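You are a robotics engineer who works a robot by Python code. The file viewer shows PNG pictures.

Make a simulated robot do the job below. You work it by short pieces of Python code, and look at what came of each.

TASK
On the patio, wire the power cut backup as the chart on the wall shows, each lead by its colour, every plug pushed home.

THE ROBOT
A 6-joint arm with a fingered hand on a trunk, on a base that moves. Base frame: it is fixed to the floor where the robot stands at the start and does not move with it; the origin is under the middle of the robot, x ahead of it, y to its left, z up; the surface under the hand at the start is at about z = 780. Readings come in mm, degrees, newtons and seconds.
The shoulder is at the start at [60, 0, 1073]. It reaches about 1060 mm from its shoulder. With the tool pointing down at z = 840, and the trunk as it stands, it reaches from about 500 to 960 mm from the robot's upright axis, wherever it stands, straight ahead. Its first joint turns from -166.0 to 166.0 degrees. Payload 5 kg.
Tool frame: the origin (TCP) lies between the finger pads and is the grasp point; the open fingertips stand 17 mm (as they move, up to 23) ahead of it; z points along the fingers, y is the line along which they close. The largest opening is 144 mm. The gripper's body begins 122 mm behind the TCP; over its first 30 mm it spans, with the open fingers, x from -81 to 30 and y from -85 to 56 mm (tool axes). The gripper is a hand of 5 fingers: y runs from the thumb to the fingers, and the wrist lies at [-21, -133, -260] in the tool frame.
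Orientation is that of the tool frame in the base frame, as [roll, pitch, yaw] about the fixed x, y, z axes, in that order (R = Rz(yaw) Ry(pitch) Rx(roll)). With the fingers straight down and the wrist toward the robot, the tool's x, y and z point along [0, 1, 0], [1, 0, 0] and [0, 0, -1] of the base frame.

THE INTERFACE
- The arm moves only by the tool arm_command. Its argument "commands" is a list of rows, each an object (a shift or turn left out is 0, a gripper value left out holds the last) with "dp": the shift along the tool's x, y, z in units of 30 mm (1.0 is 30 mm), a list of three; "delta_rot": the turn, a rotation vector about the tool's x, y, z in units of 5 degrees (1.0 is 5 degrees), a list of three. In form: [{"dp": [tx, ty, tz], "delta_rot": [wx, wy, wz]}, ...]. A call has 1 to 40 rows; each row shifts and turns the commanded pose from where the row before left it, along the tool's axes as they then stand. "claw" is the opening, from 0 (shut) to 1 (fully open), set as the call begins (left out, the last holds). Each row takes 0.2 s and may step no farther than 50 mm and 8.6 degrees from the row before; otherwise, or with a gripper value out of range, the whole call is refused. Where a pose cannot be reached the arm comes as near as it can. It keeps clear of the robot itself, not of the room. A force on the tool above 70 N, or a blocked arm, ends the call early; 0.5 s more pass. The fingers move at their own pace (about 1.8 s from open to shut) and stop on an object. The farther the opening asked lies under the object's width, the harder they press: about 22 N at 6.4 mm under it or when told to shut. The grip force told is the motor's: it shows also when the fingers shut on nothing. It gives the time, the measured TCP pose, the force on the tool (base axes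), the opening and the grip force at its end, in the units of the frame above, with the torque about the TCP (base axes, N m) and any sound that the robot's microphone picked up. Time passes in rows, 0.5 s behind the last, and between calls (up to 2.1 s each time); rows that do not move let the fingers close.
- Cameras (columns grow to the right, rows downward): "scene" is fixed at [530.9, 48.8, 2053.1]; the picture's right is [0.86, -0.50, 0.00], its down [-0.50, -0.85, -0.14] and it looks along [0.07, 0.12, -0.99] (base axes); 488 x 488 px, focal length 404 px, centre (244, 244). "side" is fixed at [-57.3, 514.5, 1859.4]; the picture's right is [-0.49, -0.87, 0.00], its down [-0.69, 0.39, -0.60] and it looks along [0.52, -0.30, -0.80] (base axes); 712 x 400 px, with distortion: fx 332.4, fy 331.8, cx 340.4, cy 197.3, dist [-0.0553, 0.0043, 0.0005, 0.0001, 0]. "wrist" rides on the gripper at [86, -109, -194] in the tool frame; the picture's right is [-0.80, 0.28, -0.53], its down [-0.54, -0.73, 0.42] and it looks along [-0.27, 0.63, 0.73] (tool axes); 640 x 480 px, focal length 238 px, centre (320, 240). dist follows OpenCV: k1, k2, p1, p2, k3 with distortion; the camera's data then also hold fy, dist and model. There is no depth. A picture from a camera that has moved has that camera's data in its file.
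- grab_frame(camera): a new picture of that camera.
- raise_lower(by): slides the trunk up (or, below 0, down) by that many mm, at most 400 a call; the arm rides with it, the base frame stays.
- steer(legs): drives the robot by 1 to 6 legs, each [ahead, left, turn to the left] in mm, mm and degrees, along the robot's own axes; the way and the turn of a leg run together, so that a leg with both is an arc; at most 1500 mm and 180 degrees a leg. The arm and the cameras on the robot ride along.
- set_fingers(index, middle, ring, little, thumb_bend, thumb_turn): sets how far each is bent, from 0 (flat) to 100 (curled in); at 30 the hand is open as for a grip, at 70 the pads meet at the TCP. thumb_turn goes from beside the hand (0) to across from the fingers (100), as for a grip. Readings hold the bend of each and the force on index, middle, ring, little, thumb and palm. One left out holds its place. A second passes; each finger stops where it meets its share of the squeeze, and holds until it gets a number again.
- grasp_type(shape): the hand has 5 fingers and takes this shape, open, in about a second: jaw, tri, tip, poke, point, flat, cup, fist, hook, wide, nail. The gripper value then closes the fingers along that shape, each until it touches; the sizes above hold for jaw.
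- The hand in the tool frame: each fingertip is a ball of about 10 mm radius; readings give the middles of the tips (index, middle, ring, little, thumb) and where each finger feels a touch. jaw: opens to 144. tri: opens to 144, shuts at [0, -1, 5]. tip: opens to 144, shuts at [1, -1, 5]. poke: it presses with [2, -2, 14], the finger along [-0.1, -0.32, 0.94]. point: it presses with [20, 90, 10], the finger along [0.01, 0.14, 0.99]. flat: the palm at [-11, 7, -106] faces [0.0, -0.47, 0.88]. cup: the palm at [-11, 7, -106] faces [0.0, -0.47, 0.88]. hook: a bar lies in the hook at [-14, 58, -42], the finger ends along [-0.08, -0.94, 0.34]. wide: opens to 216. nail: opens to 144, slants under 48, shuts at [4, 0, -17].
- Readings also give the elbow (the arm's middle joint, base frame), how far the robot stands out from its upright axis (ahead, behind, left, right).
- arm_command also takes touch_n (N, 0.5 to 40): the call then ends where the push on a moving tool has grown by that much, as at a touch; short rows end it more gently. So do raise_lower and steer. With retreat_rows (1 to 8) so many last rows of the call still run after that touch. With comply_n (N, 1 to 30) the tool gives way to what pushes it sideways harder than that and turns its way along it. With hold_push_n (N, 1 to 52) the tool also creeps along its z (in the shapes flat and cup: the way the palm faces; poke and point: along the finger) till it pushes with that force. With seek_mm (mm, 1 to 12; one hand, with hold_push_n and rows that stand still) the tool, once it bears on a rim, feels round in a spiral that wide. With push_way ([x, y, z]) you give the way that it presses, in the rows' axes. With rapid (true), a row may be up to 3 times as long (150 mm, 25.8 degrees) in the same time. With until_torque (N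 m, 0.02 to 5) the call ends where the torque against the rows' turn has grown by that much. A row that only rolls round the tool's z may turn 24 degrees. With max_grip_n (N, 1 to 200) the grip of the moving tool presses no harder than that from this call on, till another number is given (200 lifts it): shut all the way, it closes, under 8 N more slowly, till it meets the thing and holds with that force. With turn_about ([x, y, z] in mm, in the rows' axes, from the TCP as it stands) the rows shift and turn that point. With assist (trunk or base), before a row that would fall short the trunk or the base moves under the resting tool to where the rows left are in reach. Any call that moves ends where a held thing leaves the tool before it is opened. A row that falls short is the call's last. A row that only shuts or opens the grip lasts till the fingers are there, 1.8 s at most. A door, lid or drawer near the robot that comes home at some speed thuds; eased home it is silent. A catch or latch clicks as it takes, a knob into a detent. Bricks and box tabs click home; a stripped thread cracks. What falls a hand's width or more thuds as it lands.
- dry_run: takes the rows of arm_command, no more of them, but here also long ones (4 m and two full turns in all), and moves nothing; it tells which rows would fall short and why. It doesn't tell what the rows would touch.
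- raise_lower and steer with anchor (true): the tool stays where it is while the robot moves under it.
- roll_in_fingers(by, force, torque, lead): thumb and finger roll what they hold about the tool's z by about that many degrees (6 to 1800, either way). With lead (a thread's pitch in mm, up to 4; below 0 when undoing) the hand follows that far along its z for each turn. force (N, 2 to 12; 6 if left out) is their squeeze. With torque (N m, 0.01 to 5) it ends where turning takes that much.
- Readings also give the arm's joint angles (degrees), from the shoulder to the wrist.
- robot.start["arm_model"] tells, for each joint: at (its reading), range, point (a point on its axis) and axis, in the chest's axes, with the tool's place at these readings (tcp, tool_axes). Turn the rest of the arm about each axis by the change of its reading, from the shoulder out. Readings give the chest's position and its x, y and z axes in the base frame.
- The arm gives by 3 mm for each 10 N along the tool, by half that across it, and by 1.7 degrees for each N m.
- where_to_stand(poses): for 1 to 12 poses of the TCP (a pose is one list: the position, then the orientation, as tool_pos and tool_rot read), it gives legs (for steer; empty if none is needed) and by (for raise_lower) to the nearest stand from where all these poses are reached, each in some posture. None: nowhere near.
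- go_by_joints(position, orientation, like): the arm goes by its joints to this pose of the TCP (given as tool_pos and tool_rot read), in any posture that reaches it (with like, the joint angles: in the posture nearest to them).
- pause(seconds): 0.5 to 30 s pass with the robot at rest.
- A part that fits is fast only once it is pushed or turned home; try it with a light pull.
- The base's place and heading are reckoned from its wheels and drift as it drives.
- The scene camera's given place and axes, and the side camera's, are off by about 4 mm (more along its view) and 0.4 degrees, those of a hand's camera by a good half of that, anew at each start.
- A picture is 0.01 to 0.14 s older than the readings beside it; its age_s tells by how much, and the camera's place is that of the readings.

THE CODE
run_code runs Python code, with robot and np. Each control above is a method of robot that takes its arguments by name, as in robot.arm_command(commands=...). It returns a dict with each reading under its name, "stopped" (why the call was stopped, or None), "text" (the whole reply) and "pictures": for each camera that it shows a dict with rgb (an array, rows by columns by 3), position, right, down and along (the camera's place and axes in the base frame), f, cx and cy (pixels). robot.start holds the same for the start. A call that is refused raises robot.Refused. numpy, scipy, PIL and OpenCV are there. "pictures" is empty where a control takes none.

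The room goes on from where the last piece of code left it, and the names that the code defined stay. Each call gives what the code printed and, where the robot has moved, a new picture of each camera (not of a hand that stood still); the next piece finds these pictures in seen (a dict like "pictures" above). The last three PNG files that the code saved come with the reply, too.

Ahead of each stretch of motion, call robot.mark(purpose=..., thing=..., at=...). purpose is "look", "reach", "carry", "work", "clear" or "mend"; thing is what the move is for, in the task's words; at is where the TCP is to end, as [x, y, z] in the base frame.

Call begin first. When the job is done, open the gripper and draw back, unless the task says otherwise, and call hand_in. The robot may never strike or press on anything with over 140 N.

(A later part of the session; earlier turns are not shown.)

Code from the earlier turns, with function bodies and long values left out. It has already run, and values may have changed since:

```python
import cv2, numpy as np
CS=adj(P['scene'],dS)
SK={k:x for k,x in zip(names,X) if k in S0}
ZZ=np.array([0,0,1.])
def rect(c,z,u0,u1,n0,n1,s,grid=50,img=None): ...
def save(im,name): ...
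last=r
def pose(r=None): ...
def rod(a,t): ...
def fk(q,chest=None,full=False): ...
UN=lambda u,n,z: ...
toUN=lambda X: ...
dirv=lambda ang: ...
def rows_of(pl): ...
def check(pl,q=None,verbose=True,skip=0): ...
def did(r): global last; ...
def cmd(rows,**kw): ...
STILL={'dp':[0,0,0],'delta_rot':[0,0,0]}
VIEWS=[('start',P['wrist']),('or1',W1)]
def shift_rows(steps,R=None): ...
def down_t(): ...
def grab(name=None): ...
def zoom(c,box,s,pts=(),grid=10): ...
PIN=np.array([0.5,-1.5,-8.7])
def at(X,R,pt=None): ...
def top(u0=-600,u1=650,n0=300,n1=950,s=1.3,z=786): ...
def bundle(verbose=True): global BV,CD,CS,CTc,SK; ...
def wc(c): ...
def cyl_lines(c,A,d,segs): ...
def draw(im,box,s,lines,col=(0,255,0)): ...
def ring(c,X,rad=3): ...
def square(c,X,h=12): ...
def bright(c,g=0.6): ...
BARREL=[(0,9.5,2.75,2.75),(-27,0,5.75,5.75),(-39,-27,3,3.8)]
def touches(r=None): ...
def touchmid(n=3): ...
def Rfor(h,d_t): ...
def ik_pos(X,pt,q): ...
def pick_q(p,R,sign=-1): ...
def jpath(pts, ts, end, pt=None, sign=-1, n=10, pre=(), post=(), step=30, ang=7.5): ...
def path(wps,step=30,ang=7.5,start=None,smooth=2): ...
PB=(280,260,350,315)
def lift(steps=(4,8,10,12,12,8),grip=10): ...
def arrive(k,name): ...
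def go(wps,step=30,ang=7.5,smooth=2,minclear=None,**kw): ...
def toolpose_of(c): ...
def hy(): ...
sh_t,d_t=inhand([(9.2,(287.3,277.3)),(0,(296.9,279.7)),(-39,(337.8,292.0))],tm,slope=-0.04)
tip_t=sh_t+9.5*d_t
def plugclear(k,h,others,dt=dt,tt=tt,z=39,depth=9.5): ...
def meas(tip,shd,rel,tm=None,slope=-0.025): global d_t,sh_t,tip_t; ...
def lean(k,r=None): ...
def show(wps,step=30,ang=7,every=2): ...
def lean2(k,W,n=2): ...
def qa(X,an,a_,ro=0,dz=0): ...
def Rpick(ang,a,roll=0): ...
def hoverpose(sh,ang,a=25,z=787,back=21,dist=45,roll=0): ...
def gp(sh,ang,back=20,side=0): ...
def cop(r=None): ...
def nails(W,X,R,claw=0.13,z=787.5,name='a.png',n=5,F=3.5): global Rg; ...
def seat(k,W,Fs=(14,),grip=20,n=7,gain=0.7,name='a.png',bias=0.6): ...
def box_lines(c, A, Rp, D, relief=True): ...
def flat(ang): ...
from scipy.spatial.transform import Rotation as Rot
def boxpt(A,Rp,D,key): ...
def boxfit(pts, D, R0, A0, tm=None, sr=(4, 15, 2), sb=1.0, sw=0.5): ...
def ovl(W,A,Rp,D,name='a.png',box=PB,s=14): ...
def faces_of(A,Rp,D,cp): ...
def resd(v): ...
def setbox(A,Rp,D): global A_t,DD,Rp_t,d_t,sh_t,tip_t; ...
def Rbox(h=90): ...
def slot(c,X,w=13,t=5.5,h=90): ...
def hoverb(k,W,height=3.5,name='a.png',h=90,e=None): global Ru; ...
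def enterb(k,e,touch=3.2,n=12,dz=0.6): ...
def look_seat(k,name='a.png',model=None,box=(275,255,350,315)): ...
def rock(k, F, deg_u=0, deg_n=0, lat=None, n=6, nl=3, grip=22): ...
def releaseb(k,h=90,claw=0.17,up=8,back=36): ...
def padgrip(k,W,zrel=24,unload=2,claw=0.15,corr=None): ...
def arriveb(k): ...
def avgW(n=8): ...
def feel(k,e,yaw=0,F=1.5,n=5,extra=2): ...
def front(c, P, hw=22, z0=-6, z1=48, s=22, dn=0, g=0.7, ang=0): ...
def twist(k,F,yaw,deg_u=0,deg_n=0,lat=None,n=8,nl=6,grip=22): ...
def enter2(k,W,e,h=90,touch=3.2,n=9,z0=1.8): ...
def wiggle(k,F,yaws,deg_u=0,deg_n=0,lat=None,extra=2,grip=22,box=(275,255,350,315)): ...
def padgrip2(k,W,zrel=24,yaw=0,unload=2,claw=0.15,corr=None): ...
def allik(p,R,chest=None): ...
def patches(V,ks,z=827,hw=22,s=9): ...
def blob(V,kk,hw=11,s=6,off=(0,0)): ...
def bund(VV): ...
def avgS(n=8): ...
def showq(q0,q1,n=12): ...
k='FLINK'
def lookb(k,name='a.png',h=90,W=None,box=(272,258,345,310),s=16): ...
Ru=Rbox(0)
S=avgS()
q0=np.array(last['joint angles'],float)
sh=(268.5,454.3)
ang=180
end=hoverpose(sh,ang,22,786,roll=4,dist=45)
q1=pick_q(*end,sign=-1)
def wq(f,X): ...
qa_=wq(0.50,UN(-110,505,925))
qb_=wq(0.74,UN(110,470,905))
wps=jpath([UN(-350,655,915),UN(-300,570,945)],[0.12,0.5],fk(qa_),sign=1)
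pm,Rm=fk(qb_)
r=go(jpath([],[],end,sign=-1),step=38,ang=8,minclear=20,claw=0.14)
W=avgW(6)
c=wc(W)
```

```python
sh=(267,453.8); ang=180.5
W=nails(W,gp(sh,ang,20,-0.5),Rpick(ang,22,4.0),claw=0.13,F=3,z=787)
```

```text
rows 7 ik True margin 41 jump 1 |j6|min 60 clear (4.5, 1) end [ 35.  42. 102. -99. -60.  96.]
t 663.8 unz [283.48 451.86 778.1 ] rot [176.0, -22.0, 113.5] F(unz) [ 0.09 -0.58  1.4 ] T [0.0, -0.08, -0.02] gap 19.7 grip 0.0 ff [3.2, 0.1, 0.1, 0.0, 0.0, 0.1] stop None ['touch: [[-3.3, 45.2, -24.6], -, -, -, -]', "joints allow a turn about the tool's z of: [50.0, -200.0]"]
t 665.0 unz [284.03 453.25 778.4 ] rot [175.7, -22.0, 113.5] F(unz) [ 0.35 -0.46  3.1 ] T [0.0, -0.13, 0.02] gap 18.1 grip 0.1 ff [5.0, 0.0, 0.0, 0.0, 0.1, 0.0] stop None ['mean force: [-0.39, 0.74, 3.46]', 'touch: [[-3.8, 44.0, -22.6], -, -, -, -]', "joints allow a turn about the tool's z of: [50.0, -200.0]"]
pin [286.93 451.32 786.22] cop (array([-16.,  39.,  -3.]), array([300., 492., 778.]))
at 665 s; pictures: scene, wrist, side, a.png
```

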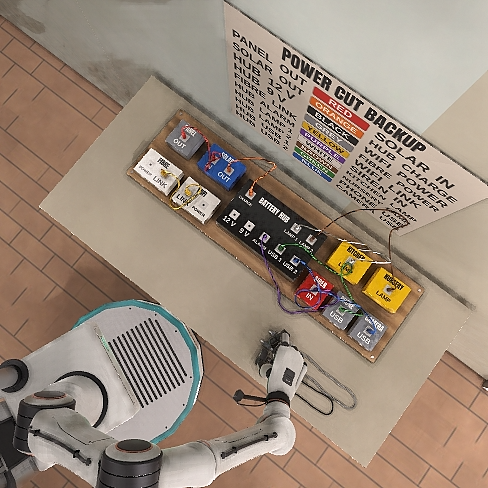

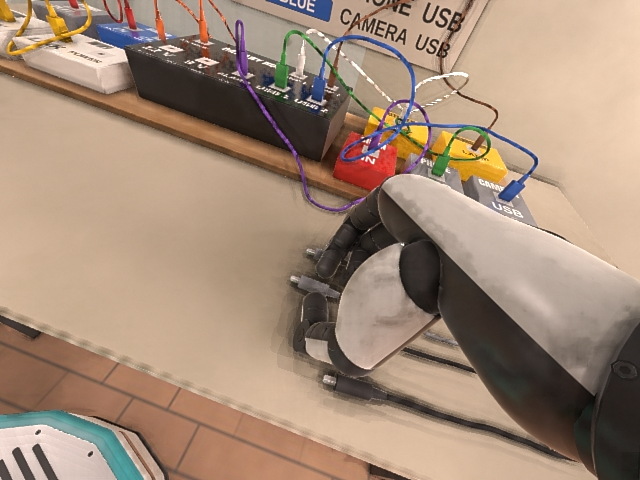

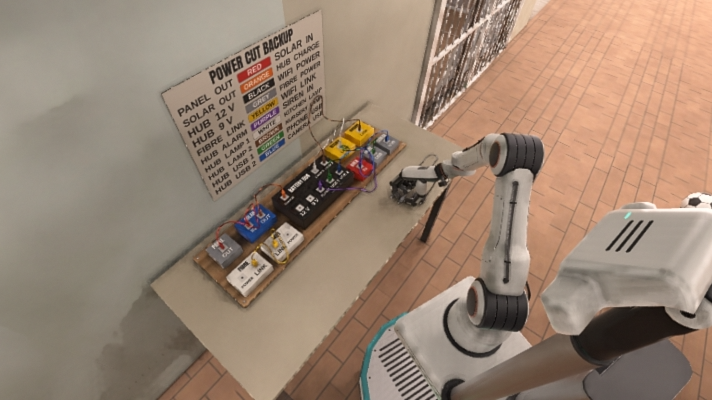

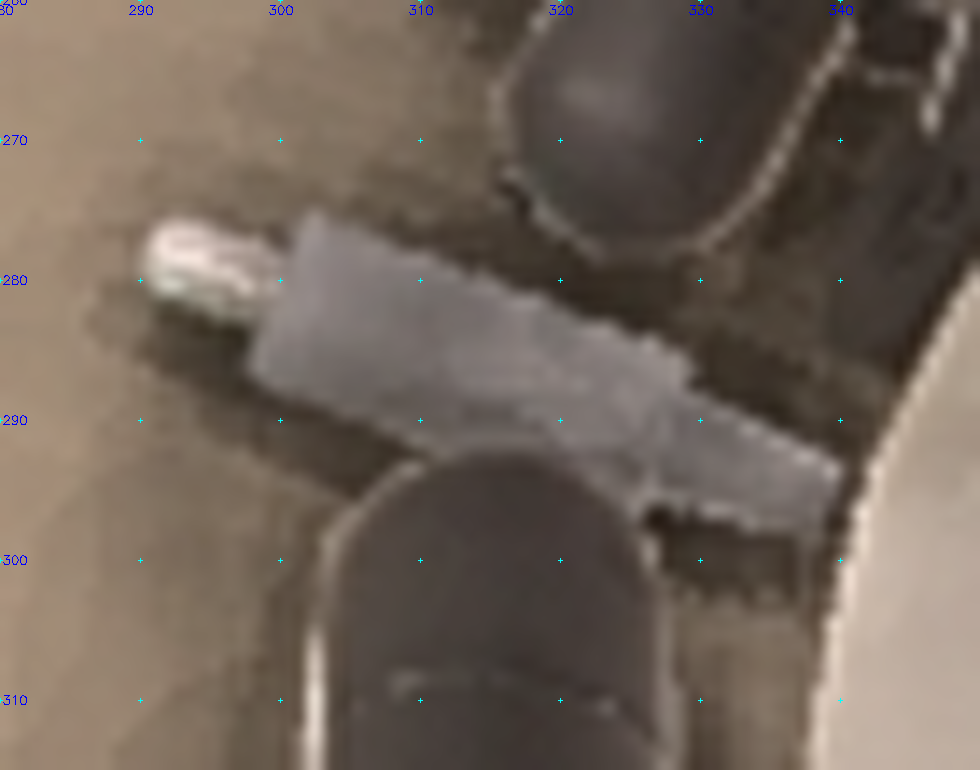

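```python
p,R=pose(); X=p+R@PIN
pl=[at(X+UN(0,0.8,0)*f,rod(dirv(ang),np.radians(-1.2*f))@R) for f in (0,.5,1)]
r=cmd(rows_of(pl)+[STILL]*3,claw=0.0,max_grip_n=9,hold_push_n=3,push_way=down_t()); p,R=pose(); print('pin',toUN(p+R@PIN))
W=grab(); save(zoom(bright(W,.85),PB,14),'b.png')
t=touches()
if t and t[0] and t[4] and last['finger_gap']>2 and t[0][2]<-5.5 and t[4][2]<-5.5:
    robot.mark(purpose='carry',thing='grey plug to HUB 9 V',at=(SK['9V']+55*ZZ).round().tolist())
    W=lift(grip=10); Wa=avgW(8); save(zoom(bright(Wa,.85),(278,260,348,308),20),'a.png')
```

```text
t 666.5 unz [282.94 453.47 776.2 ] rot [174.7, -22.4, 114.3] F(unz) [-0.5  -0.45  3.1 ] T [-0.01, -0.01, 0.0] gap 4.2 grip 6.5 ff [4.4, 0.0, 0.0, 0.1, 4.2, 0.0] stop None ['mean force: [-0.01, 0.24, 1.81]', 'touch: [[0.8, 3.0, -9.9], -, -, -, [0.5, -7.1, -10.0]]', "joints allow a turn about the tool's z of: [50.0, -200.0]"]
pin [285.82 451.31 784.27]
t 668.2 unz [283.1 454.7 830.1] rot [174.8, -22.3, 114.1] F(unz) [-0.32  0.02 -0.1 ] T [-0.02, 0.05, -0.01] gap 3.9 grip 4.3 ff [3.2, 0.0, 0.0, 0.0, 3.1, 0.0] stop None ['touch: [[-0.3, 4.7, -8.7], -, -, -, [0.7, -7.4, -9.3]]', "joints allow a turn about the tool's z of: [50.0, -200.0]"]
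at 668 s; pictures: scene, wrist, side, b.png, a.png
```

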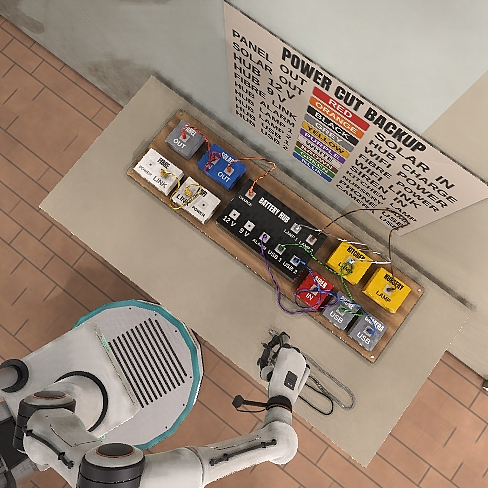

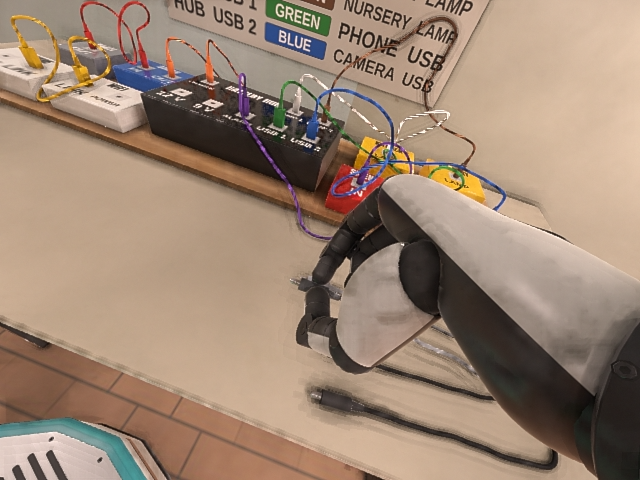

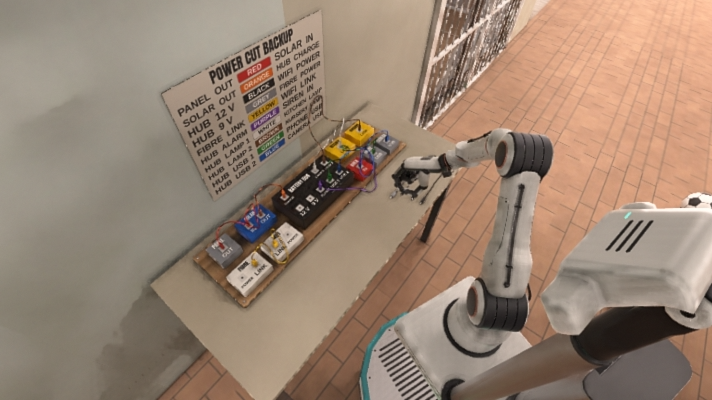

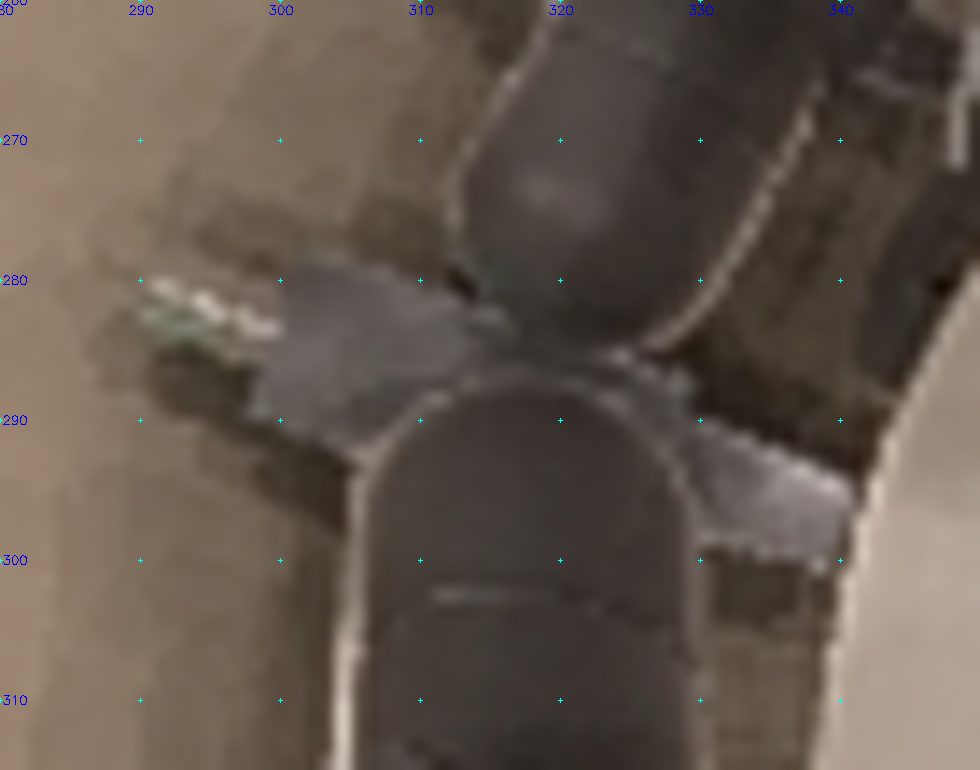

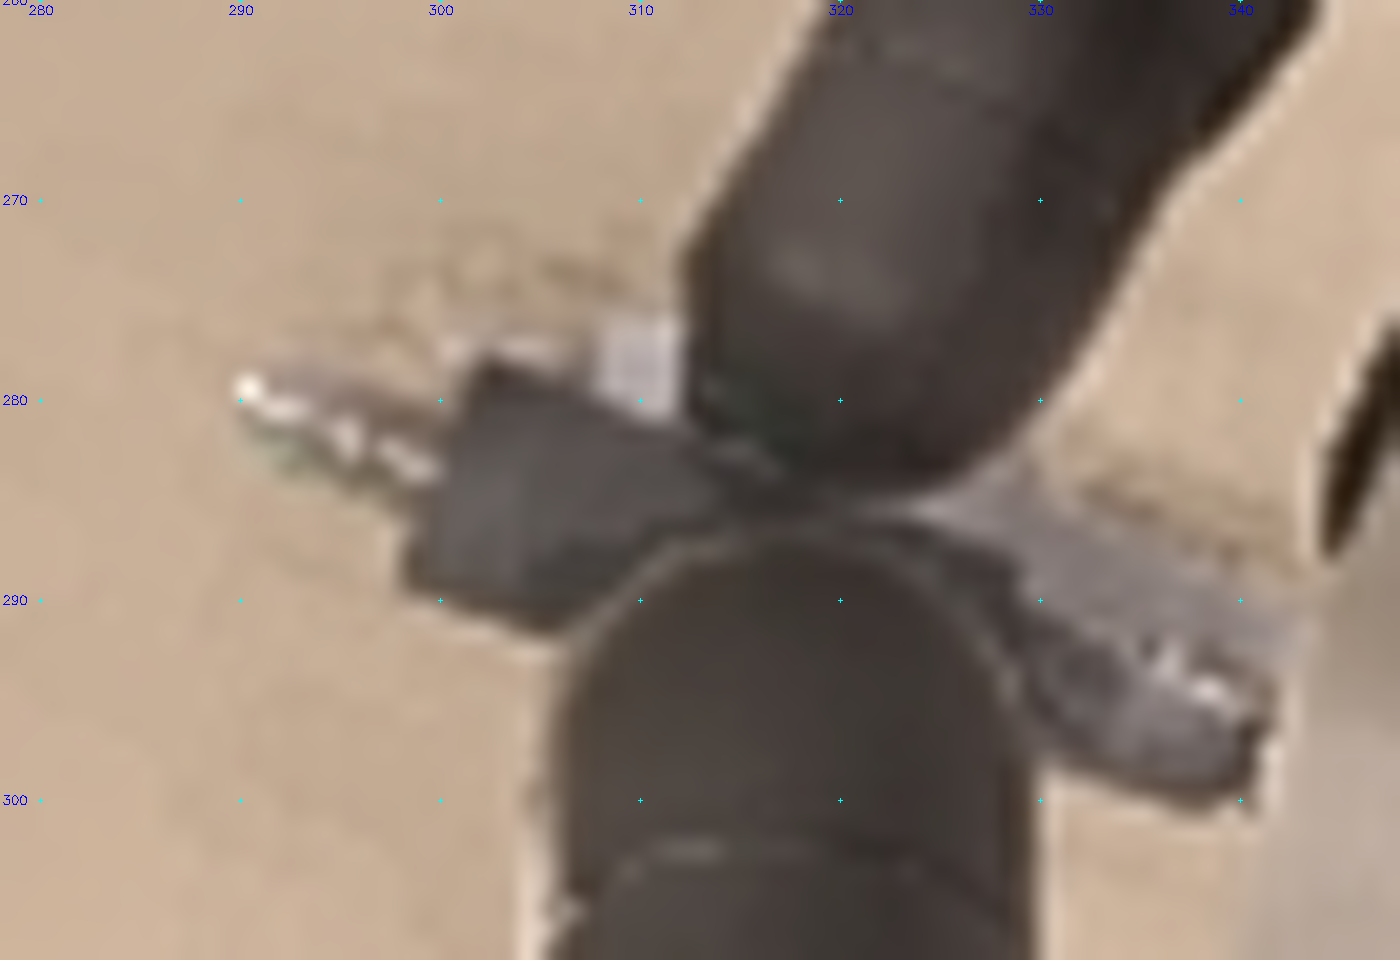

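```python
k='9V'; print(list(SK))
meas((290.2,280.0),(300.0,283.6),(339.8,297.3),touchmid(2)); print(sh_t,d_t,tip_t)
for h in (55,62,70,78): print(h,plugclear(k,h,['ALARM','CHARGE'],d_t,tip_t))
h=66; Ri=Rfor(h,d_t); endp=at(SK[k]+35*ZZ,Ri,tip_t)
wps=jpath([UN(255,480,890),UN(130,570,945),UN(35,665,945)],[0.1,0.55,0.9],endp)
show(wps,30,7,1)
```

```text
['PANEL', 'SOLIN', 'SOLOUT', 'FPOW', 'FLINK', 'WLINK', 'WPOW', 'CHARGE', '12V', '9V', 'ALARM', 'USB1', 'USB2', 'LAMP1', 'LAMP2', 'SIREN', 'PHONE', 'CAMERA', 'KITCHEN', 'NURSERY']
in hand [18.28 -2.26 -2.86 22.4  -0.02] grip at -19.0 res [ 1.44  0.73 -0.   -0.26 -1.43 -0.47  0.27  0.68  0.11]
[18.28 -2.26 -2.86] [ 0.92 -0.02  0.38] [27.06 -2.47  0.76]
55 ([('ALARM', 30, 5), ('CHARGE', 47, 9)], ([-15.0, 34.0, 122.0, 1.0, -58.0, -54.0], 25), (7.6, 1))
62 ([('ALARM', 24, 5), ('CHARGE', 53, 9)], ([-11.0, 34.0, 121.0, -12.0, -59.0, -47.0], 26), (7.6, 1))
70 ([('ALARM', 17, 5), ('CHARGE', 60, 11)], ([-7.0, 35.0, 119.0, -27.0, -62.0, -40.0], 28), (7.6, 1))
78 ([('ALARM', 10, 5), ('CHARGE', 66, 11)], ([-3.0, 37.0, 115.0, -39.0, -65.0, -33.0], 32), (7.6, 1))
[286. 453. 838.] plug [-1.   -0.03 -0.  ] fingers 169 -67 [  36.   36.  103. -100.  -64.  101.] (55.6, 1)
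[282. 456. 844.] plug [-1.   -0.04 -0.02] fingers 166 -68 [ 35.  35. 104. -99. -64.  99.] (61.5, 1)
[272. 465. 862.] plug [-0.99 -0.08 -0.08] fingers 158 -70 [ 34.  32. 107. -96. -63.  94.] (78.6, 5)
[257. 478. 883.] plug [-0.98 -0.12 -0.15] fingers 145 -71 [ 33.  28. 110. -93. -63.  87.] (96.5, 5)
[242. 489. 895.] plug [-0.96 -0.15 -0.23] fingers 132 -72 [ 31.  26. 113. -89. -63.  80.] (106.0, 5)
[224. 502. 904.] plug [-0.93 -0.18 -0.31] fingers 117 -70 [ 29.  24. 116. -84. -62.  71.] (111.8, 5)
[206. 515. 912.] plug [-0.89 -0.2  -0.4 ] fingers 104 -68 [ 27.  22. 119. -79. -61.  61.] (117.6, 5)
[188. 528. 920.] plug [-0.85 -0.21 -0.49] fingers 94 -65 [ 24.  20. 122. -74. -61.  52.] (123.9, 5)
[169. 542. 928.] plug [-0.79 -0.21 -0.58] fingers 87 -61 [ 22.  18. 124. -69. -60.  43.] (123.4, 0)
[153. 553. 935.] plug [-0.73 -0.21 -0.65] fingers 82 -57 [ 19.  17. 126. -64. -60.  35.] (119.8, 0)
[135. 567. 942.] plug [-0.66 -0.19 -0.73] fingers 78 -53 [ 16.  16. 128. -59. -59.  25.] (115.4, 0)
[116. 584. 945.] plug [-0.57 -0.17 -0.8 ] fingers 75 -48 [ 12.  16. 129. -54. -59.  16.] (107.6, 0)
[ 97. 603. 945.] plug [-0.48 -0.15 -0.86] fingers 72 -43 [  8.  16. 129. -49. -58.   6.] (97.4, 0)
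[ 78. 622. 945.] plug [-0.39 -0.12 -0.91] fingers 71 -39 [  5.  18. 129. -43. -58.  -4.] (84.6, 0)
[ 59. 641. 945.] plug [-0.29 -0.09 -0.95] fingers 69 -34 [  1.  19. 128. -38. -57. -14.] (74.1, 0)
[ 41. 660. 943.] plug [-0.18 -0.05 -0.98] fingers 68 -30 [ -3.  21. 127. -33. -56. -24.] (62.4, 1)
[ 30. 680. 935.] plug [-0.1  -0.03 -0.99] fingers 67 -26 [ -6.  24. 125. -29. -56. -32.] (50.0, 1)
[ 22. 698. 924.] plug [-0.03 -0.01 -1.  ] fingers 67 -23 [ -8.  27. 123. -25. -56. -39.] (36.9, 5)
[ 19. 705. 920.] plug [-0. -0. -1.] fingers 67 -22 [ -9.  28. 122. -24. -56. -41.] (30.5, 5)
rows 18 ik True margin 18 jump 10 |j6|min 56 clear (30.5, 5) end [ -9.  28. 122. -24. -56. -41.]
at 668 s; pictures: none, as the robot has not moved
```

```python
h=70; Ri=Rfor(h,d_t); endp=at(SK[k]+38*ZZ,Ri,tip_t)
wps=jpath([UN(255,480,890),UN(125,570,950),UN(28,662,948)],[0.1,0.55,0.9],endp)
robot.mark(purpose='carry',thing='grey plug to HUB 9 V',at=endp[0].round().tolist())
r=go(wps,step=28,ang=7,minclear=15,claw=0.0,max_grip_n=10)
W=arrive(k,k); Wa=avgW(8); save(zoom(bright(Wa,.75),(278,260,348,308),20),'a.png')
for kk in ('12V','9V'): print(kk,blob(Wa,kk,hw=8))
```

```text
rows 19 ik True margin 19 jump 10 |j6|min 57 clear (30.4, 5) end [ -7.  28. 120. -31. -57. -37.]
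t 672.5 unz [ 20.25 712.04 920.9 ] rot [176.6, 67.7, 178.6] F(unz) [0.69 0.37 0.  ] T [-0.02, 0.03, 0.02] gap 2.4 grip 4.9 ff [5.3, 0.0, 0.0, 0.0, 5.1, 0.1] stop None ['touch: [[1.4, 4.0, -9.0], -, -, -, [-0.6, -7.0, -7.3]]', "joints allow a turn about the tool's z of: [270.0, -50.0]"]
12V (array([275.39, 216.09]), array([ 1.2, -0.3]), 42)
9V (array([252.64, 268.16]), array([ 1.6, -0.7]), 36)
at 673 s; pictures: scene, wrist, side, b.png, c.png, a.png
```

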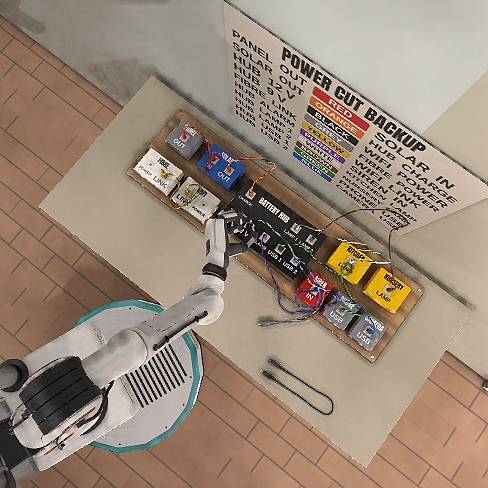

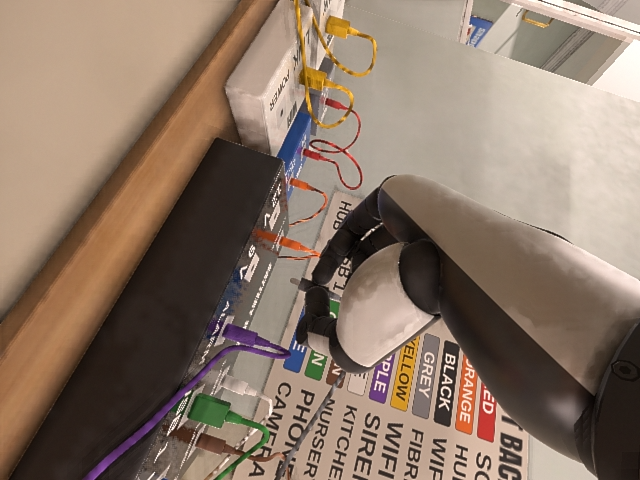

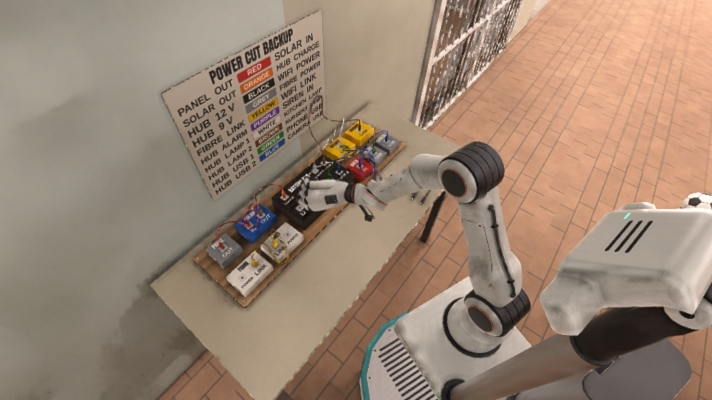

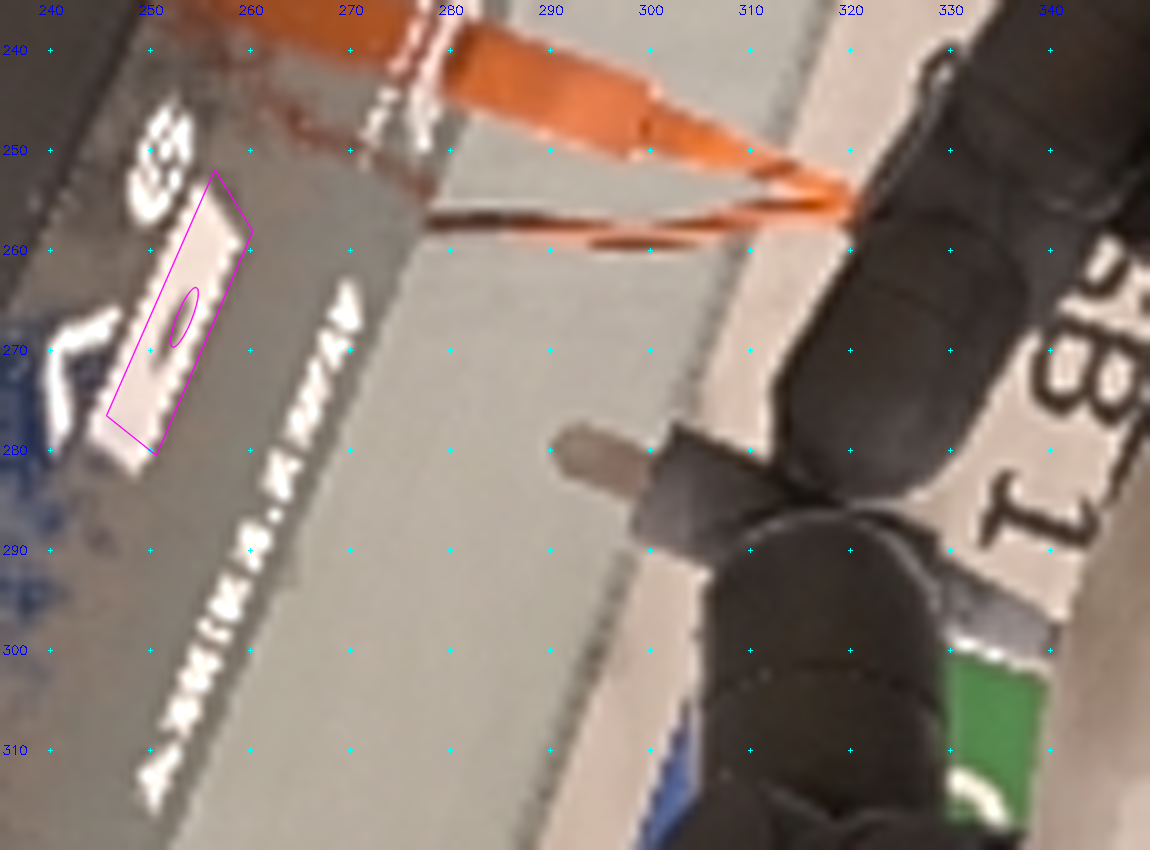

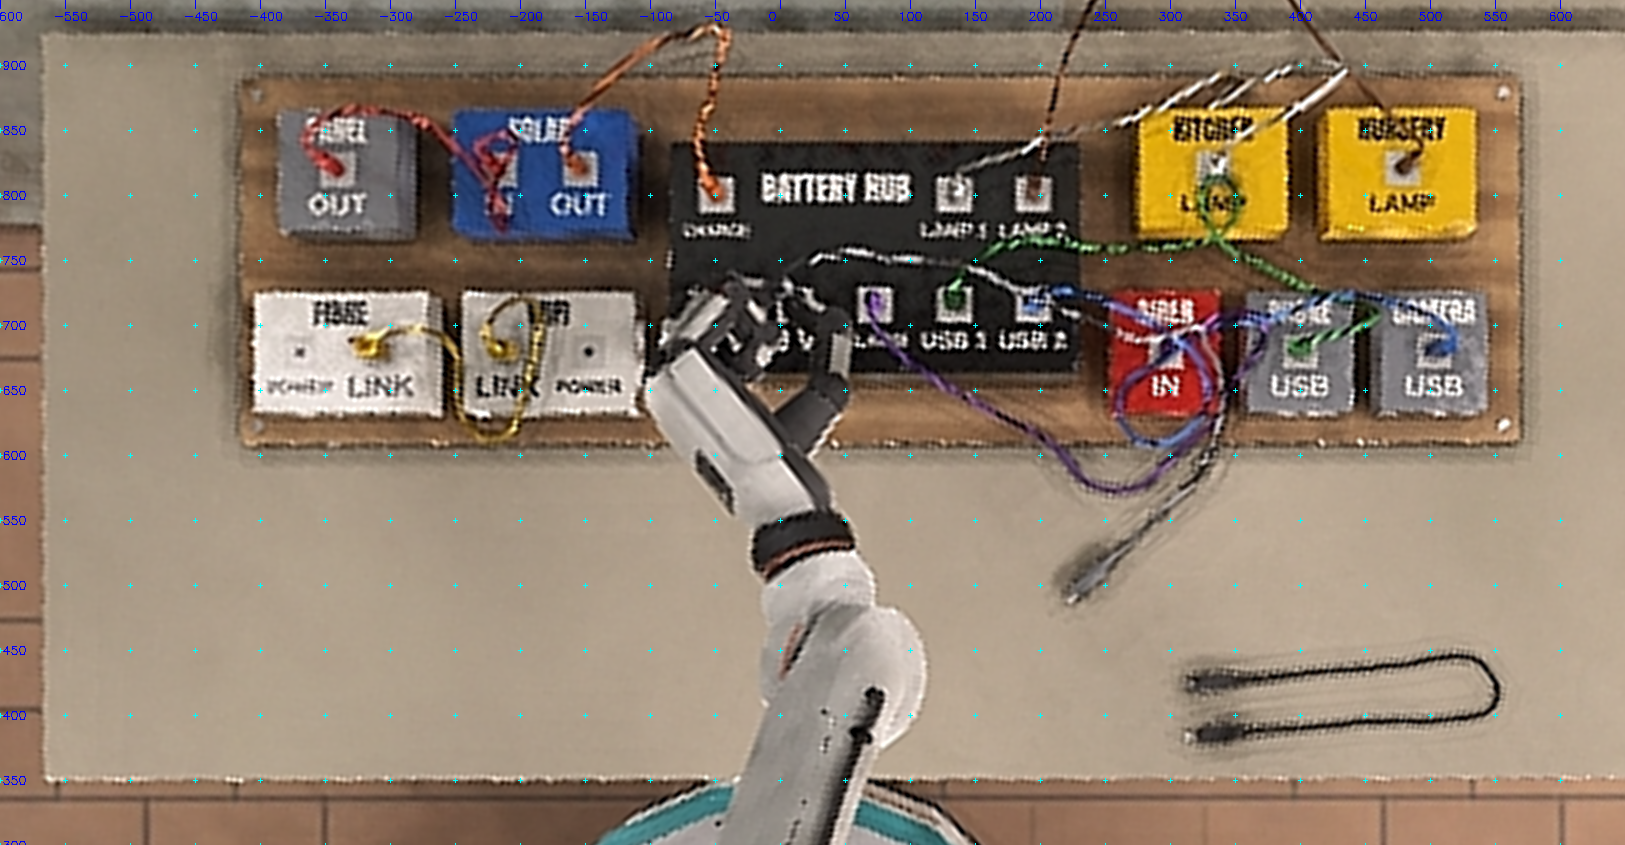

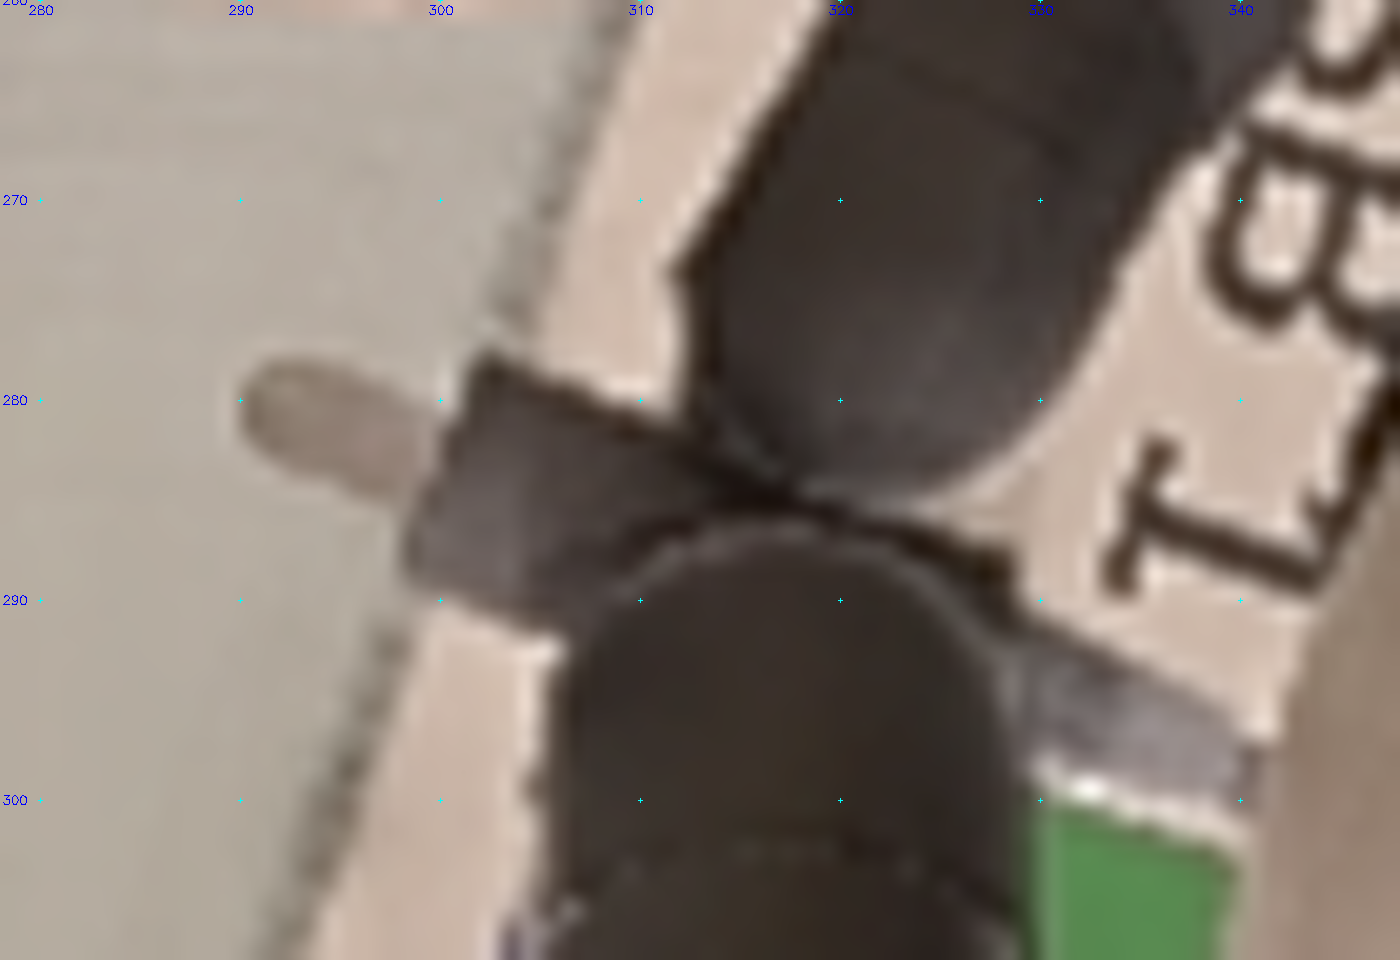

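```python
for kk in ('12V','9V'): SK[kk]=SK[kk]+UN(1.3,-0.3,0)
meas((290.1,279.8),(300.1,283.5),(339.8,298.3),touchmid(2))
def hover2(k,h,W,height=4,step=9):
    global Ru
    Ru=Rfor(h,d_t); pl=path([at(SK[k]+height*ZZ,Ru,tip_t)],step=step,ang=3,start=toolpose_of(W)); ok,q,cl,j=check(pl); assert ok and j<25
    cmd(rows_of(pl)+[STILL]); return lookc(k)
def lookc(k,name='a.png'):
    W=avgW(5); p,R=toolpose_of(W); c=wc(W); print('tip-hole',toUN(p+R@tip_t-SK[k]),toUN(R@d_t),'view',toUN(SK[k]-c['position']).round())
    box=(272,258,345,310); im=zoom(bright(W,.8),box,16); save(im.copy(),'b.png')
    draw(im,box,16,cyl_lines(CTc,sh_t,d_t,BARREL)); draw(im,box,16,[ring(c,SK[k]),square(c,SK[k])],(255,0,255)); save(im,name); return W
W=hover2(k,h,W)
```

```text
in hand [18.04 -2.03 -2.53 21.07 -0.01] grip at -18.7 res [ 2.2   0.82  0.07  0.03 -2.17 -1.1   0.75  0.74  0.51]
rows 6 ik True margin 26 jump 1 |j6|min 58 clear (15.6, 5) end [ -7.  33. 120. -26. -62. -41.]
t 674.4 unz [ 20.82 713.21 886.3 ] rot [178.2, 68.6, 179.9] F(unz) [-0.17 -0.69  0.5 ] T [0.03, -0.02, -0.05] gap 3.4 grip 4.5 ff [4.4, 0.0, 0.1, 0.0, 4.3, 0.1] stop None ['touch: [[1.0, 3.7, -9.1], -, -, -, [0.1, -6.7, -9.4]]', "joints allow a turn about the tool's z of: [280.0, -50.0]"]
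tip-hole [-0.42  0.44  3.05] [ 0.   -0.01 -1.  ] view [-28. 227. -18.]
at 674 s; pictures: scene, wrist, side, b.png, a.png
```

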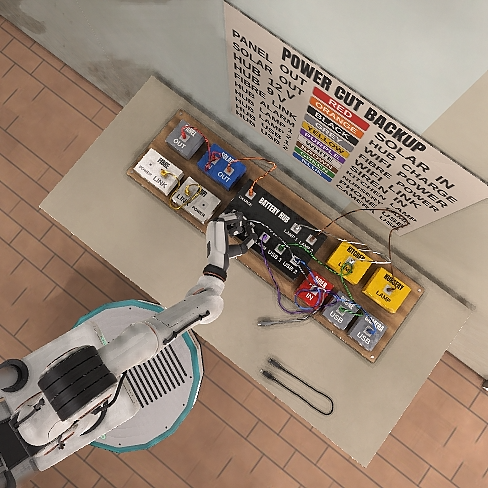

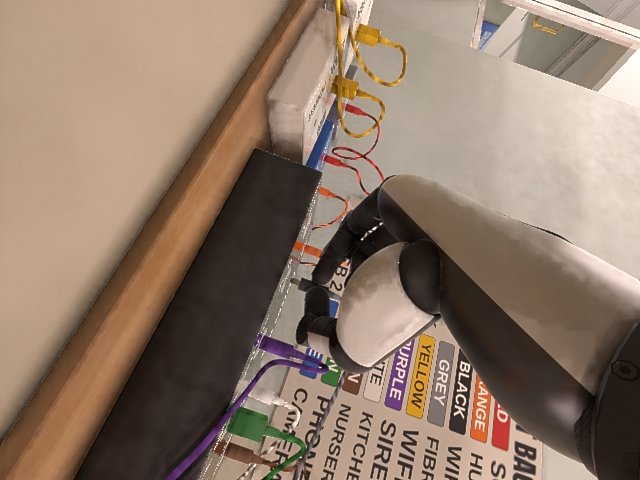

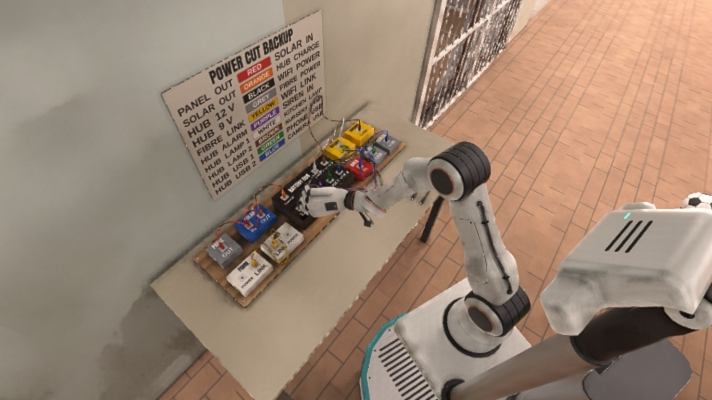

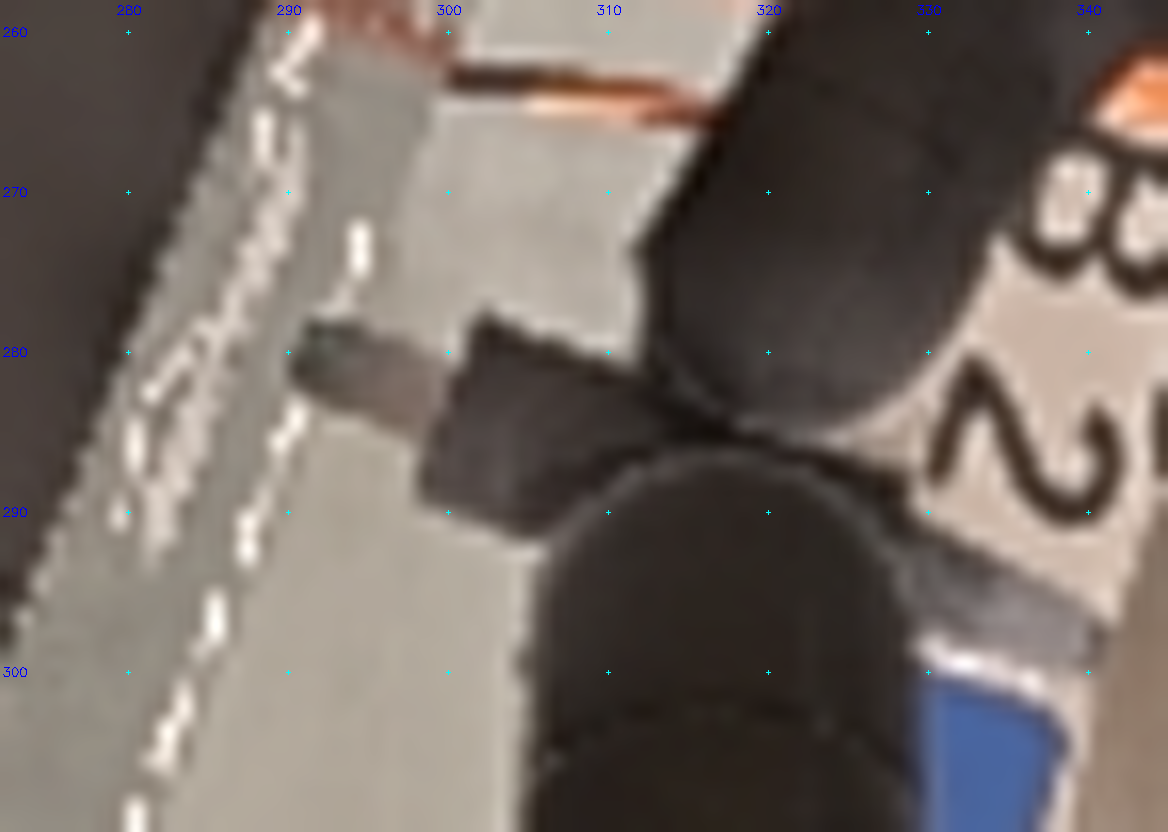

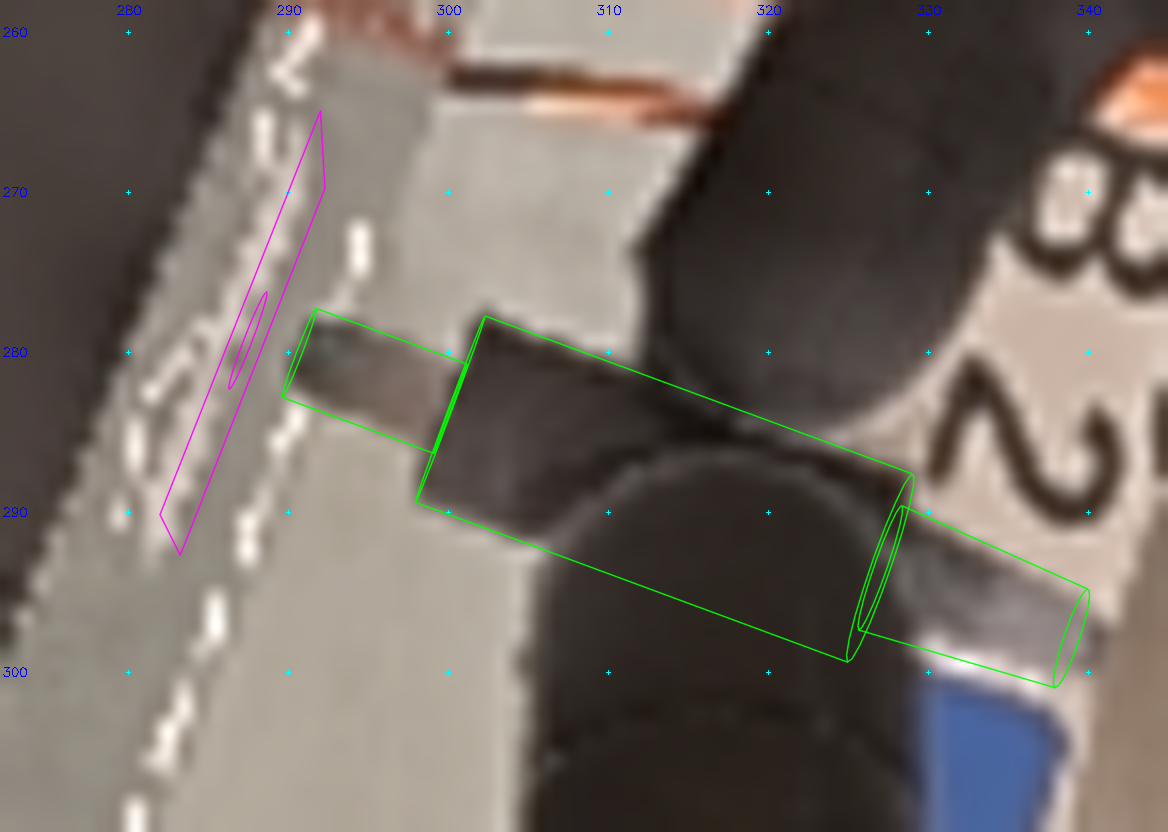

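```python
robot.mark(purpose='work',thing='grey plug into HUB 9 V',at=(pose()[0]-14*ZZ).round().tolist())
e=UN(0.7,-0.3,0); r=cmd(shift_rows([e/2-1.0*ZZ]*2+[-1.0*ZZ]*9),touch_n=2.8); W=lookc(k)
```

```text
t 676.8 unz [ 20.26 712.36 880.2 ] rot [178.2, 68.6, 179.9] F(unz) [ 0.24 -0.74 -0.4 ] T [-0.01, 0.0, -0.01] gap 3.2 grip 6.7 ff [5.7, 0.0, 0.0, 0.0, 6.1, 0.0] stop stopped in row 9: the force on the tool changed by as much as was asked; the commanded pose now lies on the row's line, as far along as the tool got ['touch: [[-0.4, 4.0, -8.4], -, -, -, [-1.1, -6.1, -8.9]]', "joints allow a turn about the tool's z of: [280.0, -50.0]", "stopped in row 9: the force on the tool changed by as much as was asked; the commanded pose now lies on the row's line, as far along as the tool got"]
tip-hole [-0.93 -0.36 -2.93] [-0.   -0.01 -1.  ] view [-28. 227. -12.]
at 677 s; pictures: scene, wrist, side, b.png, a.png
```

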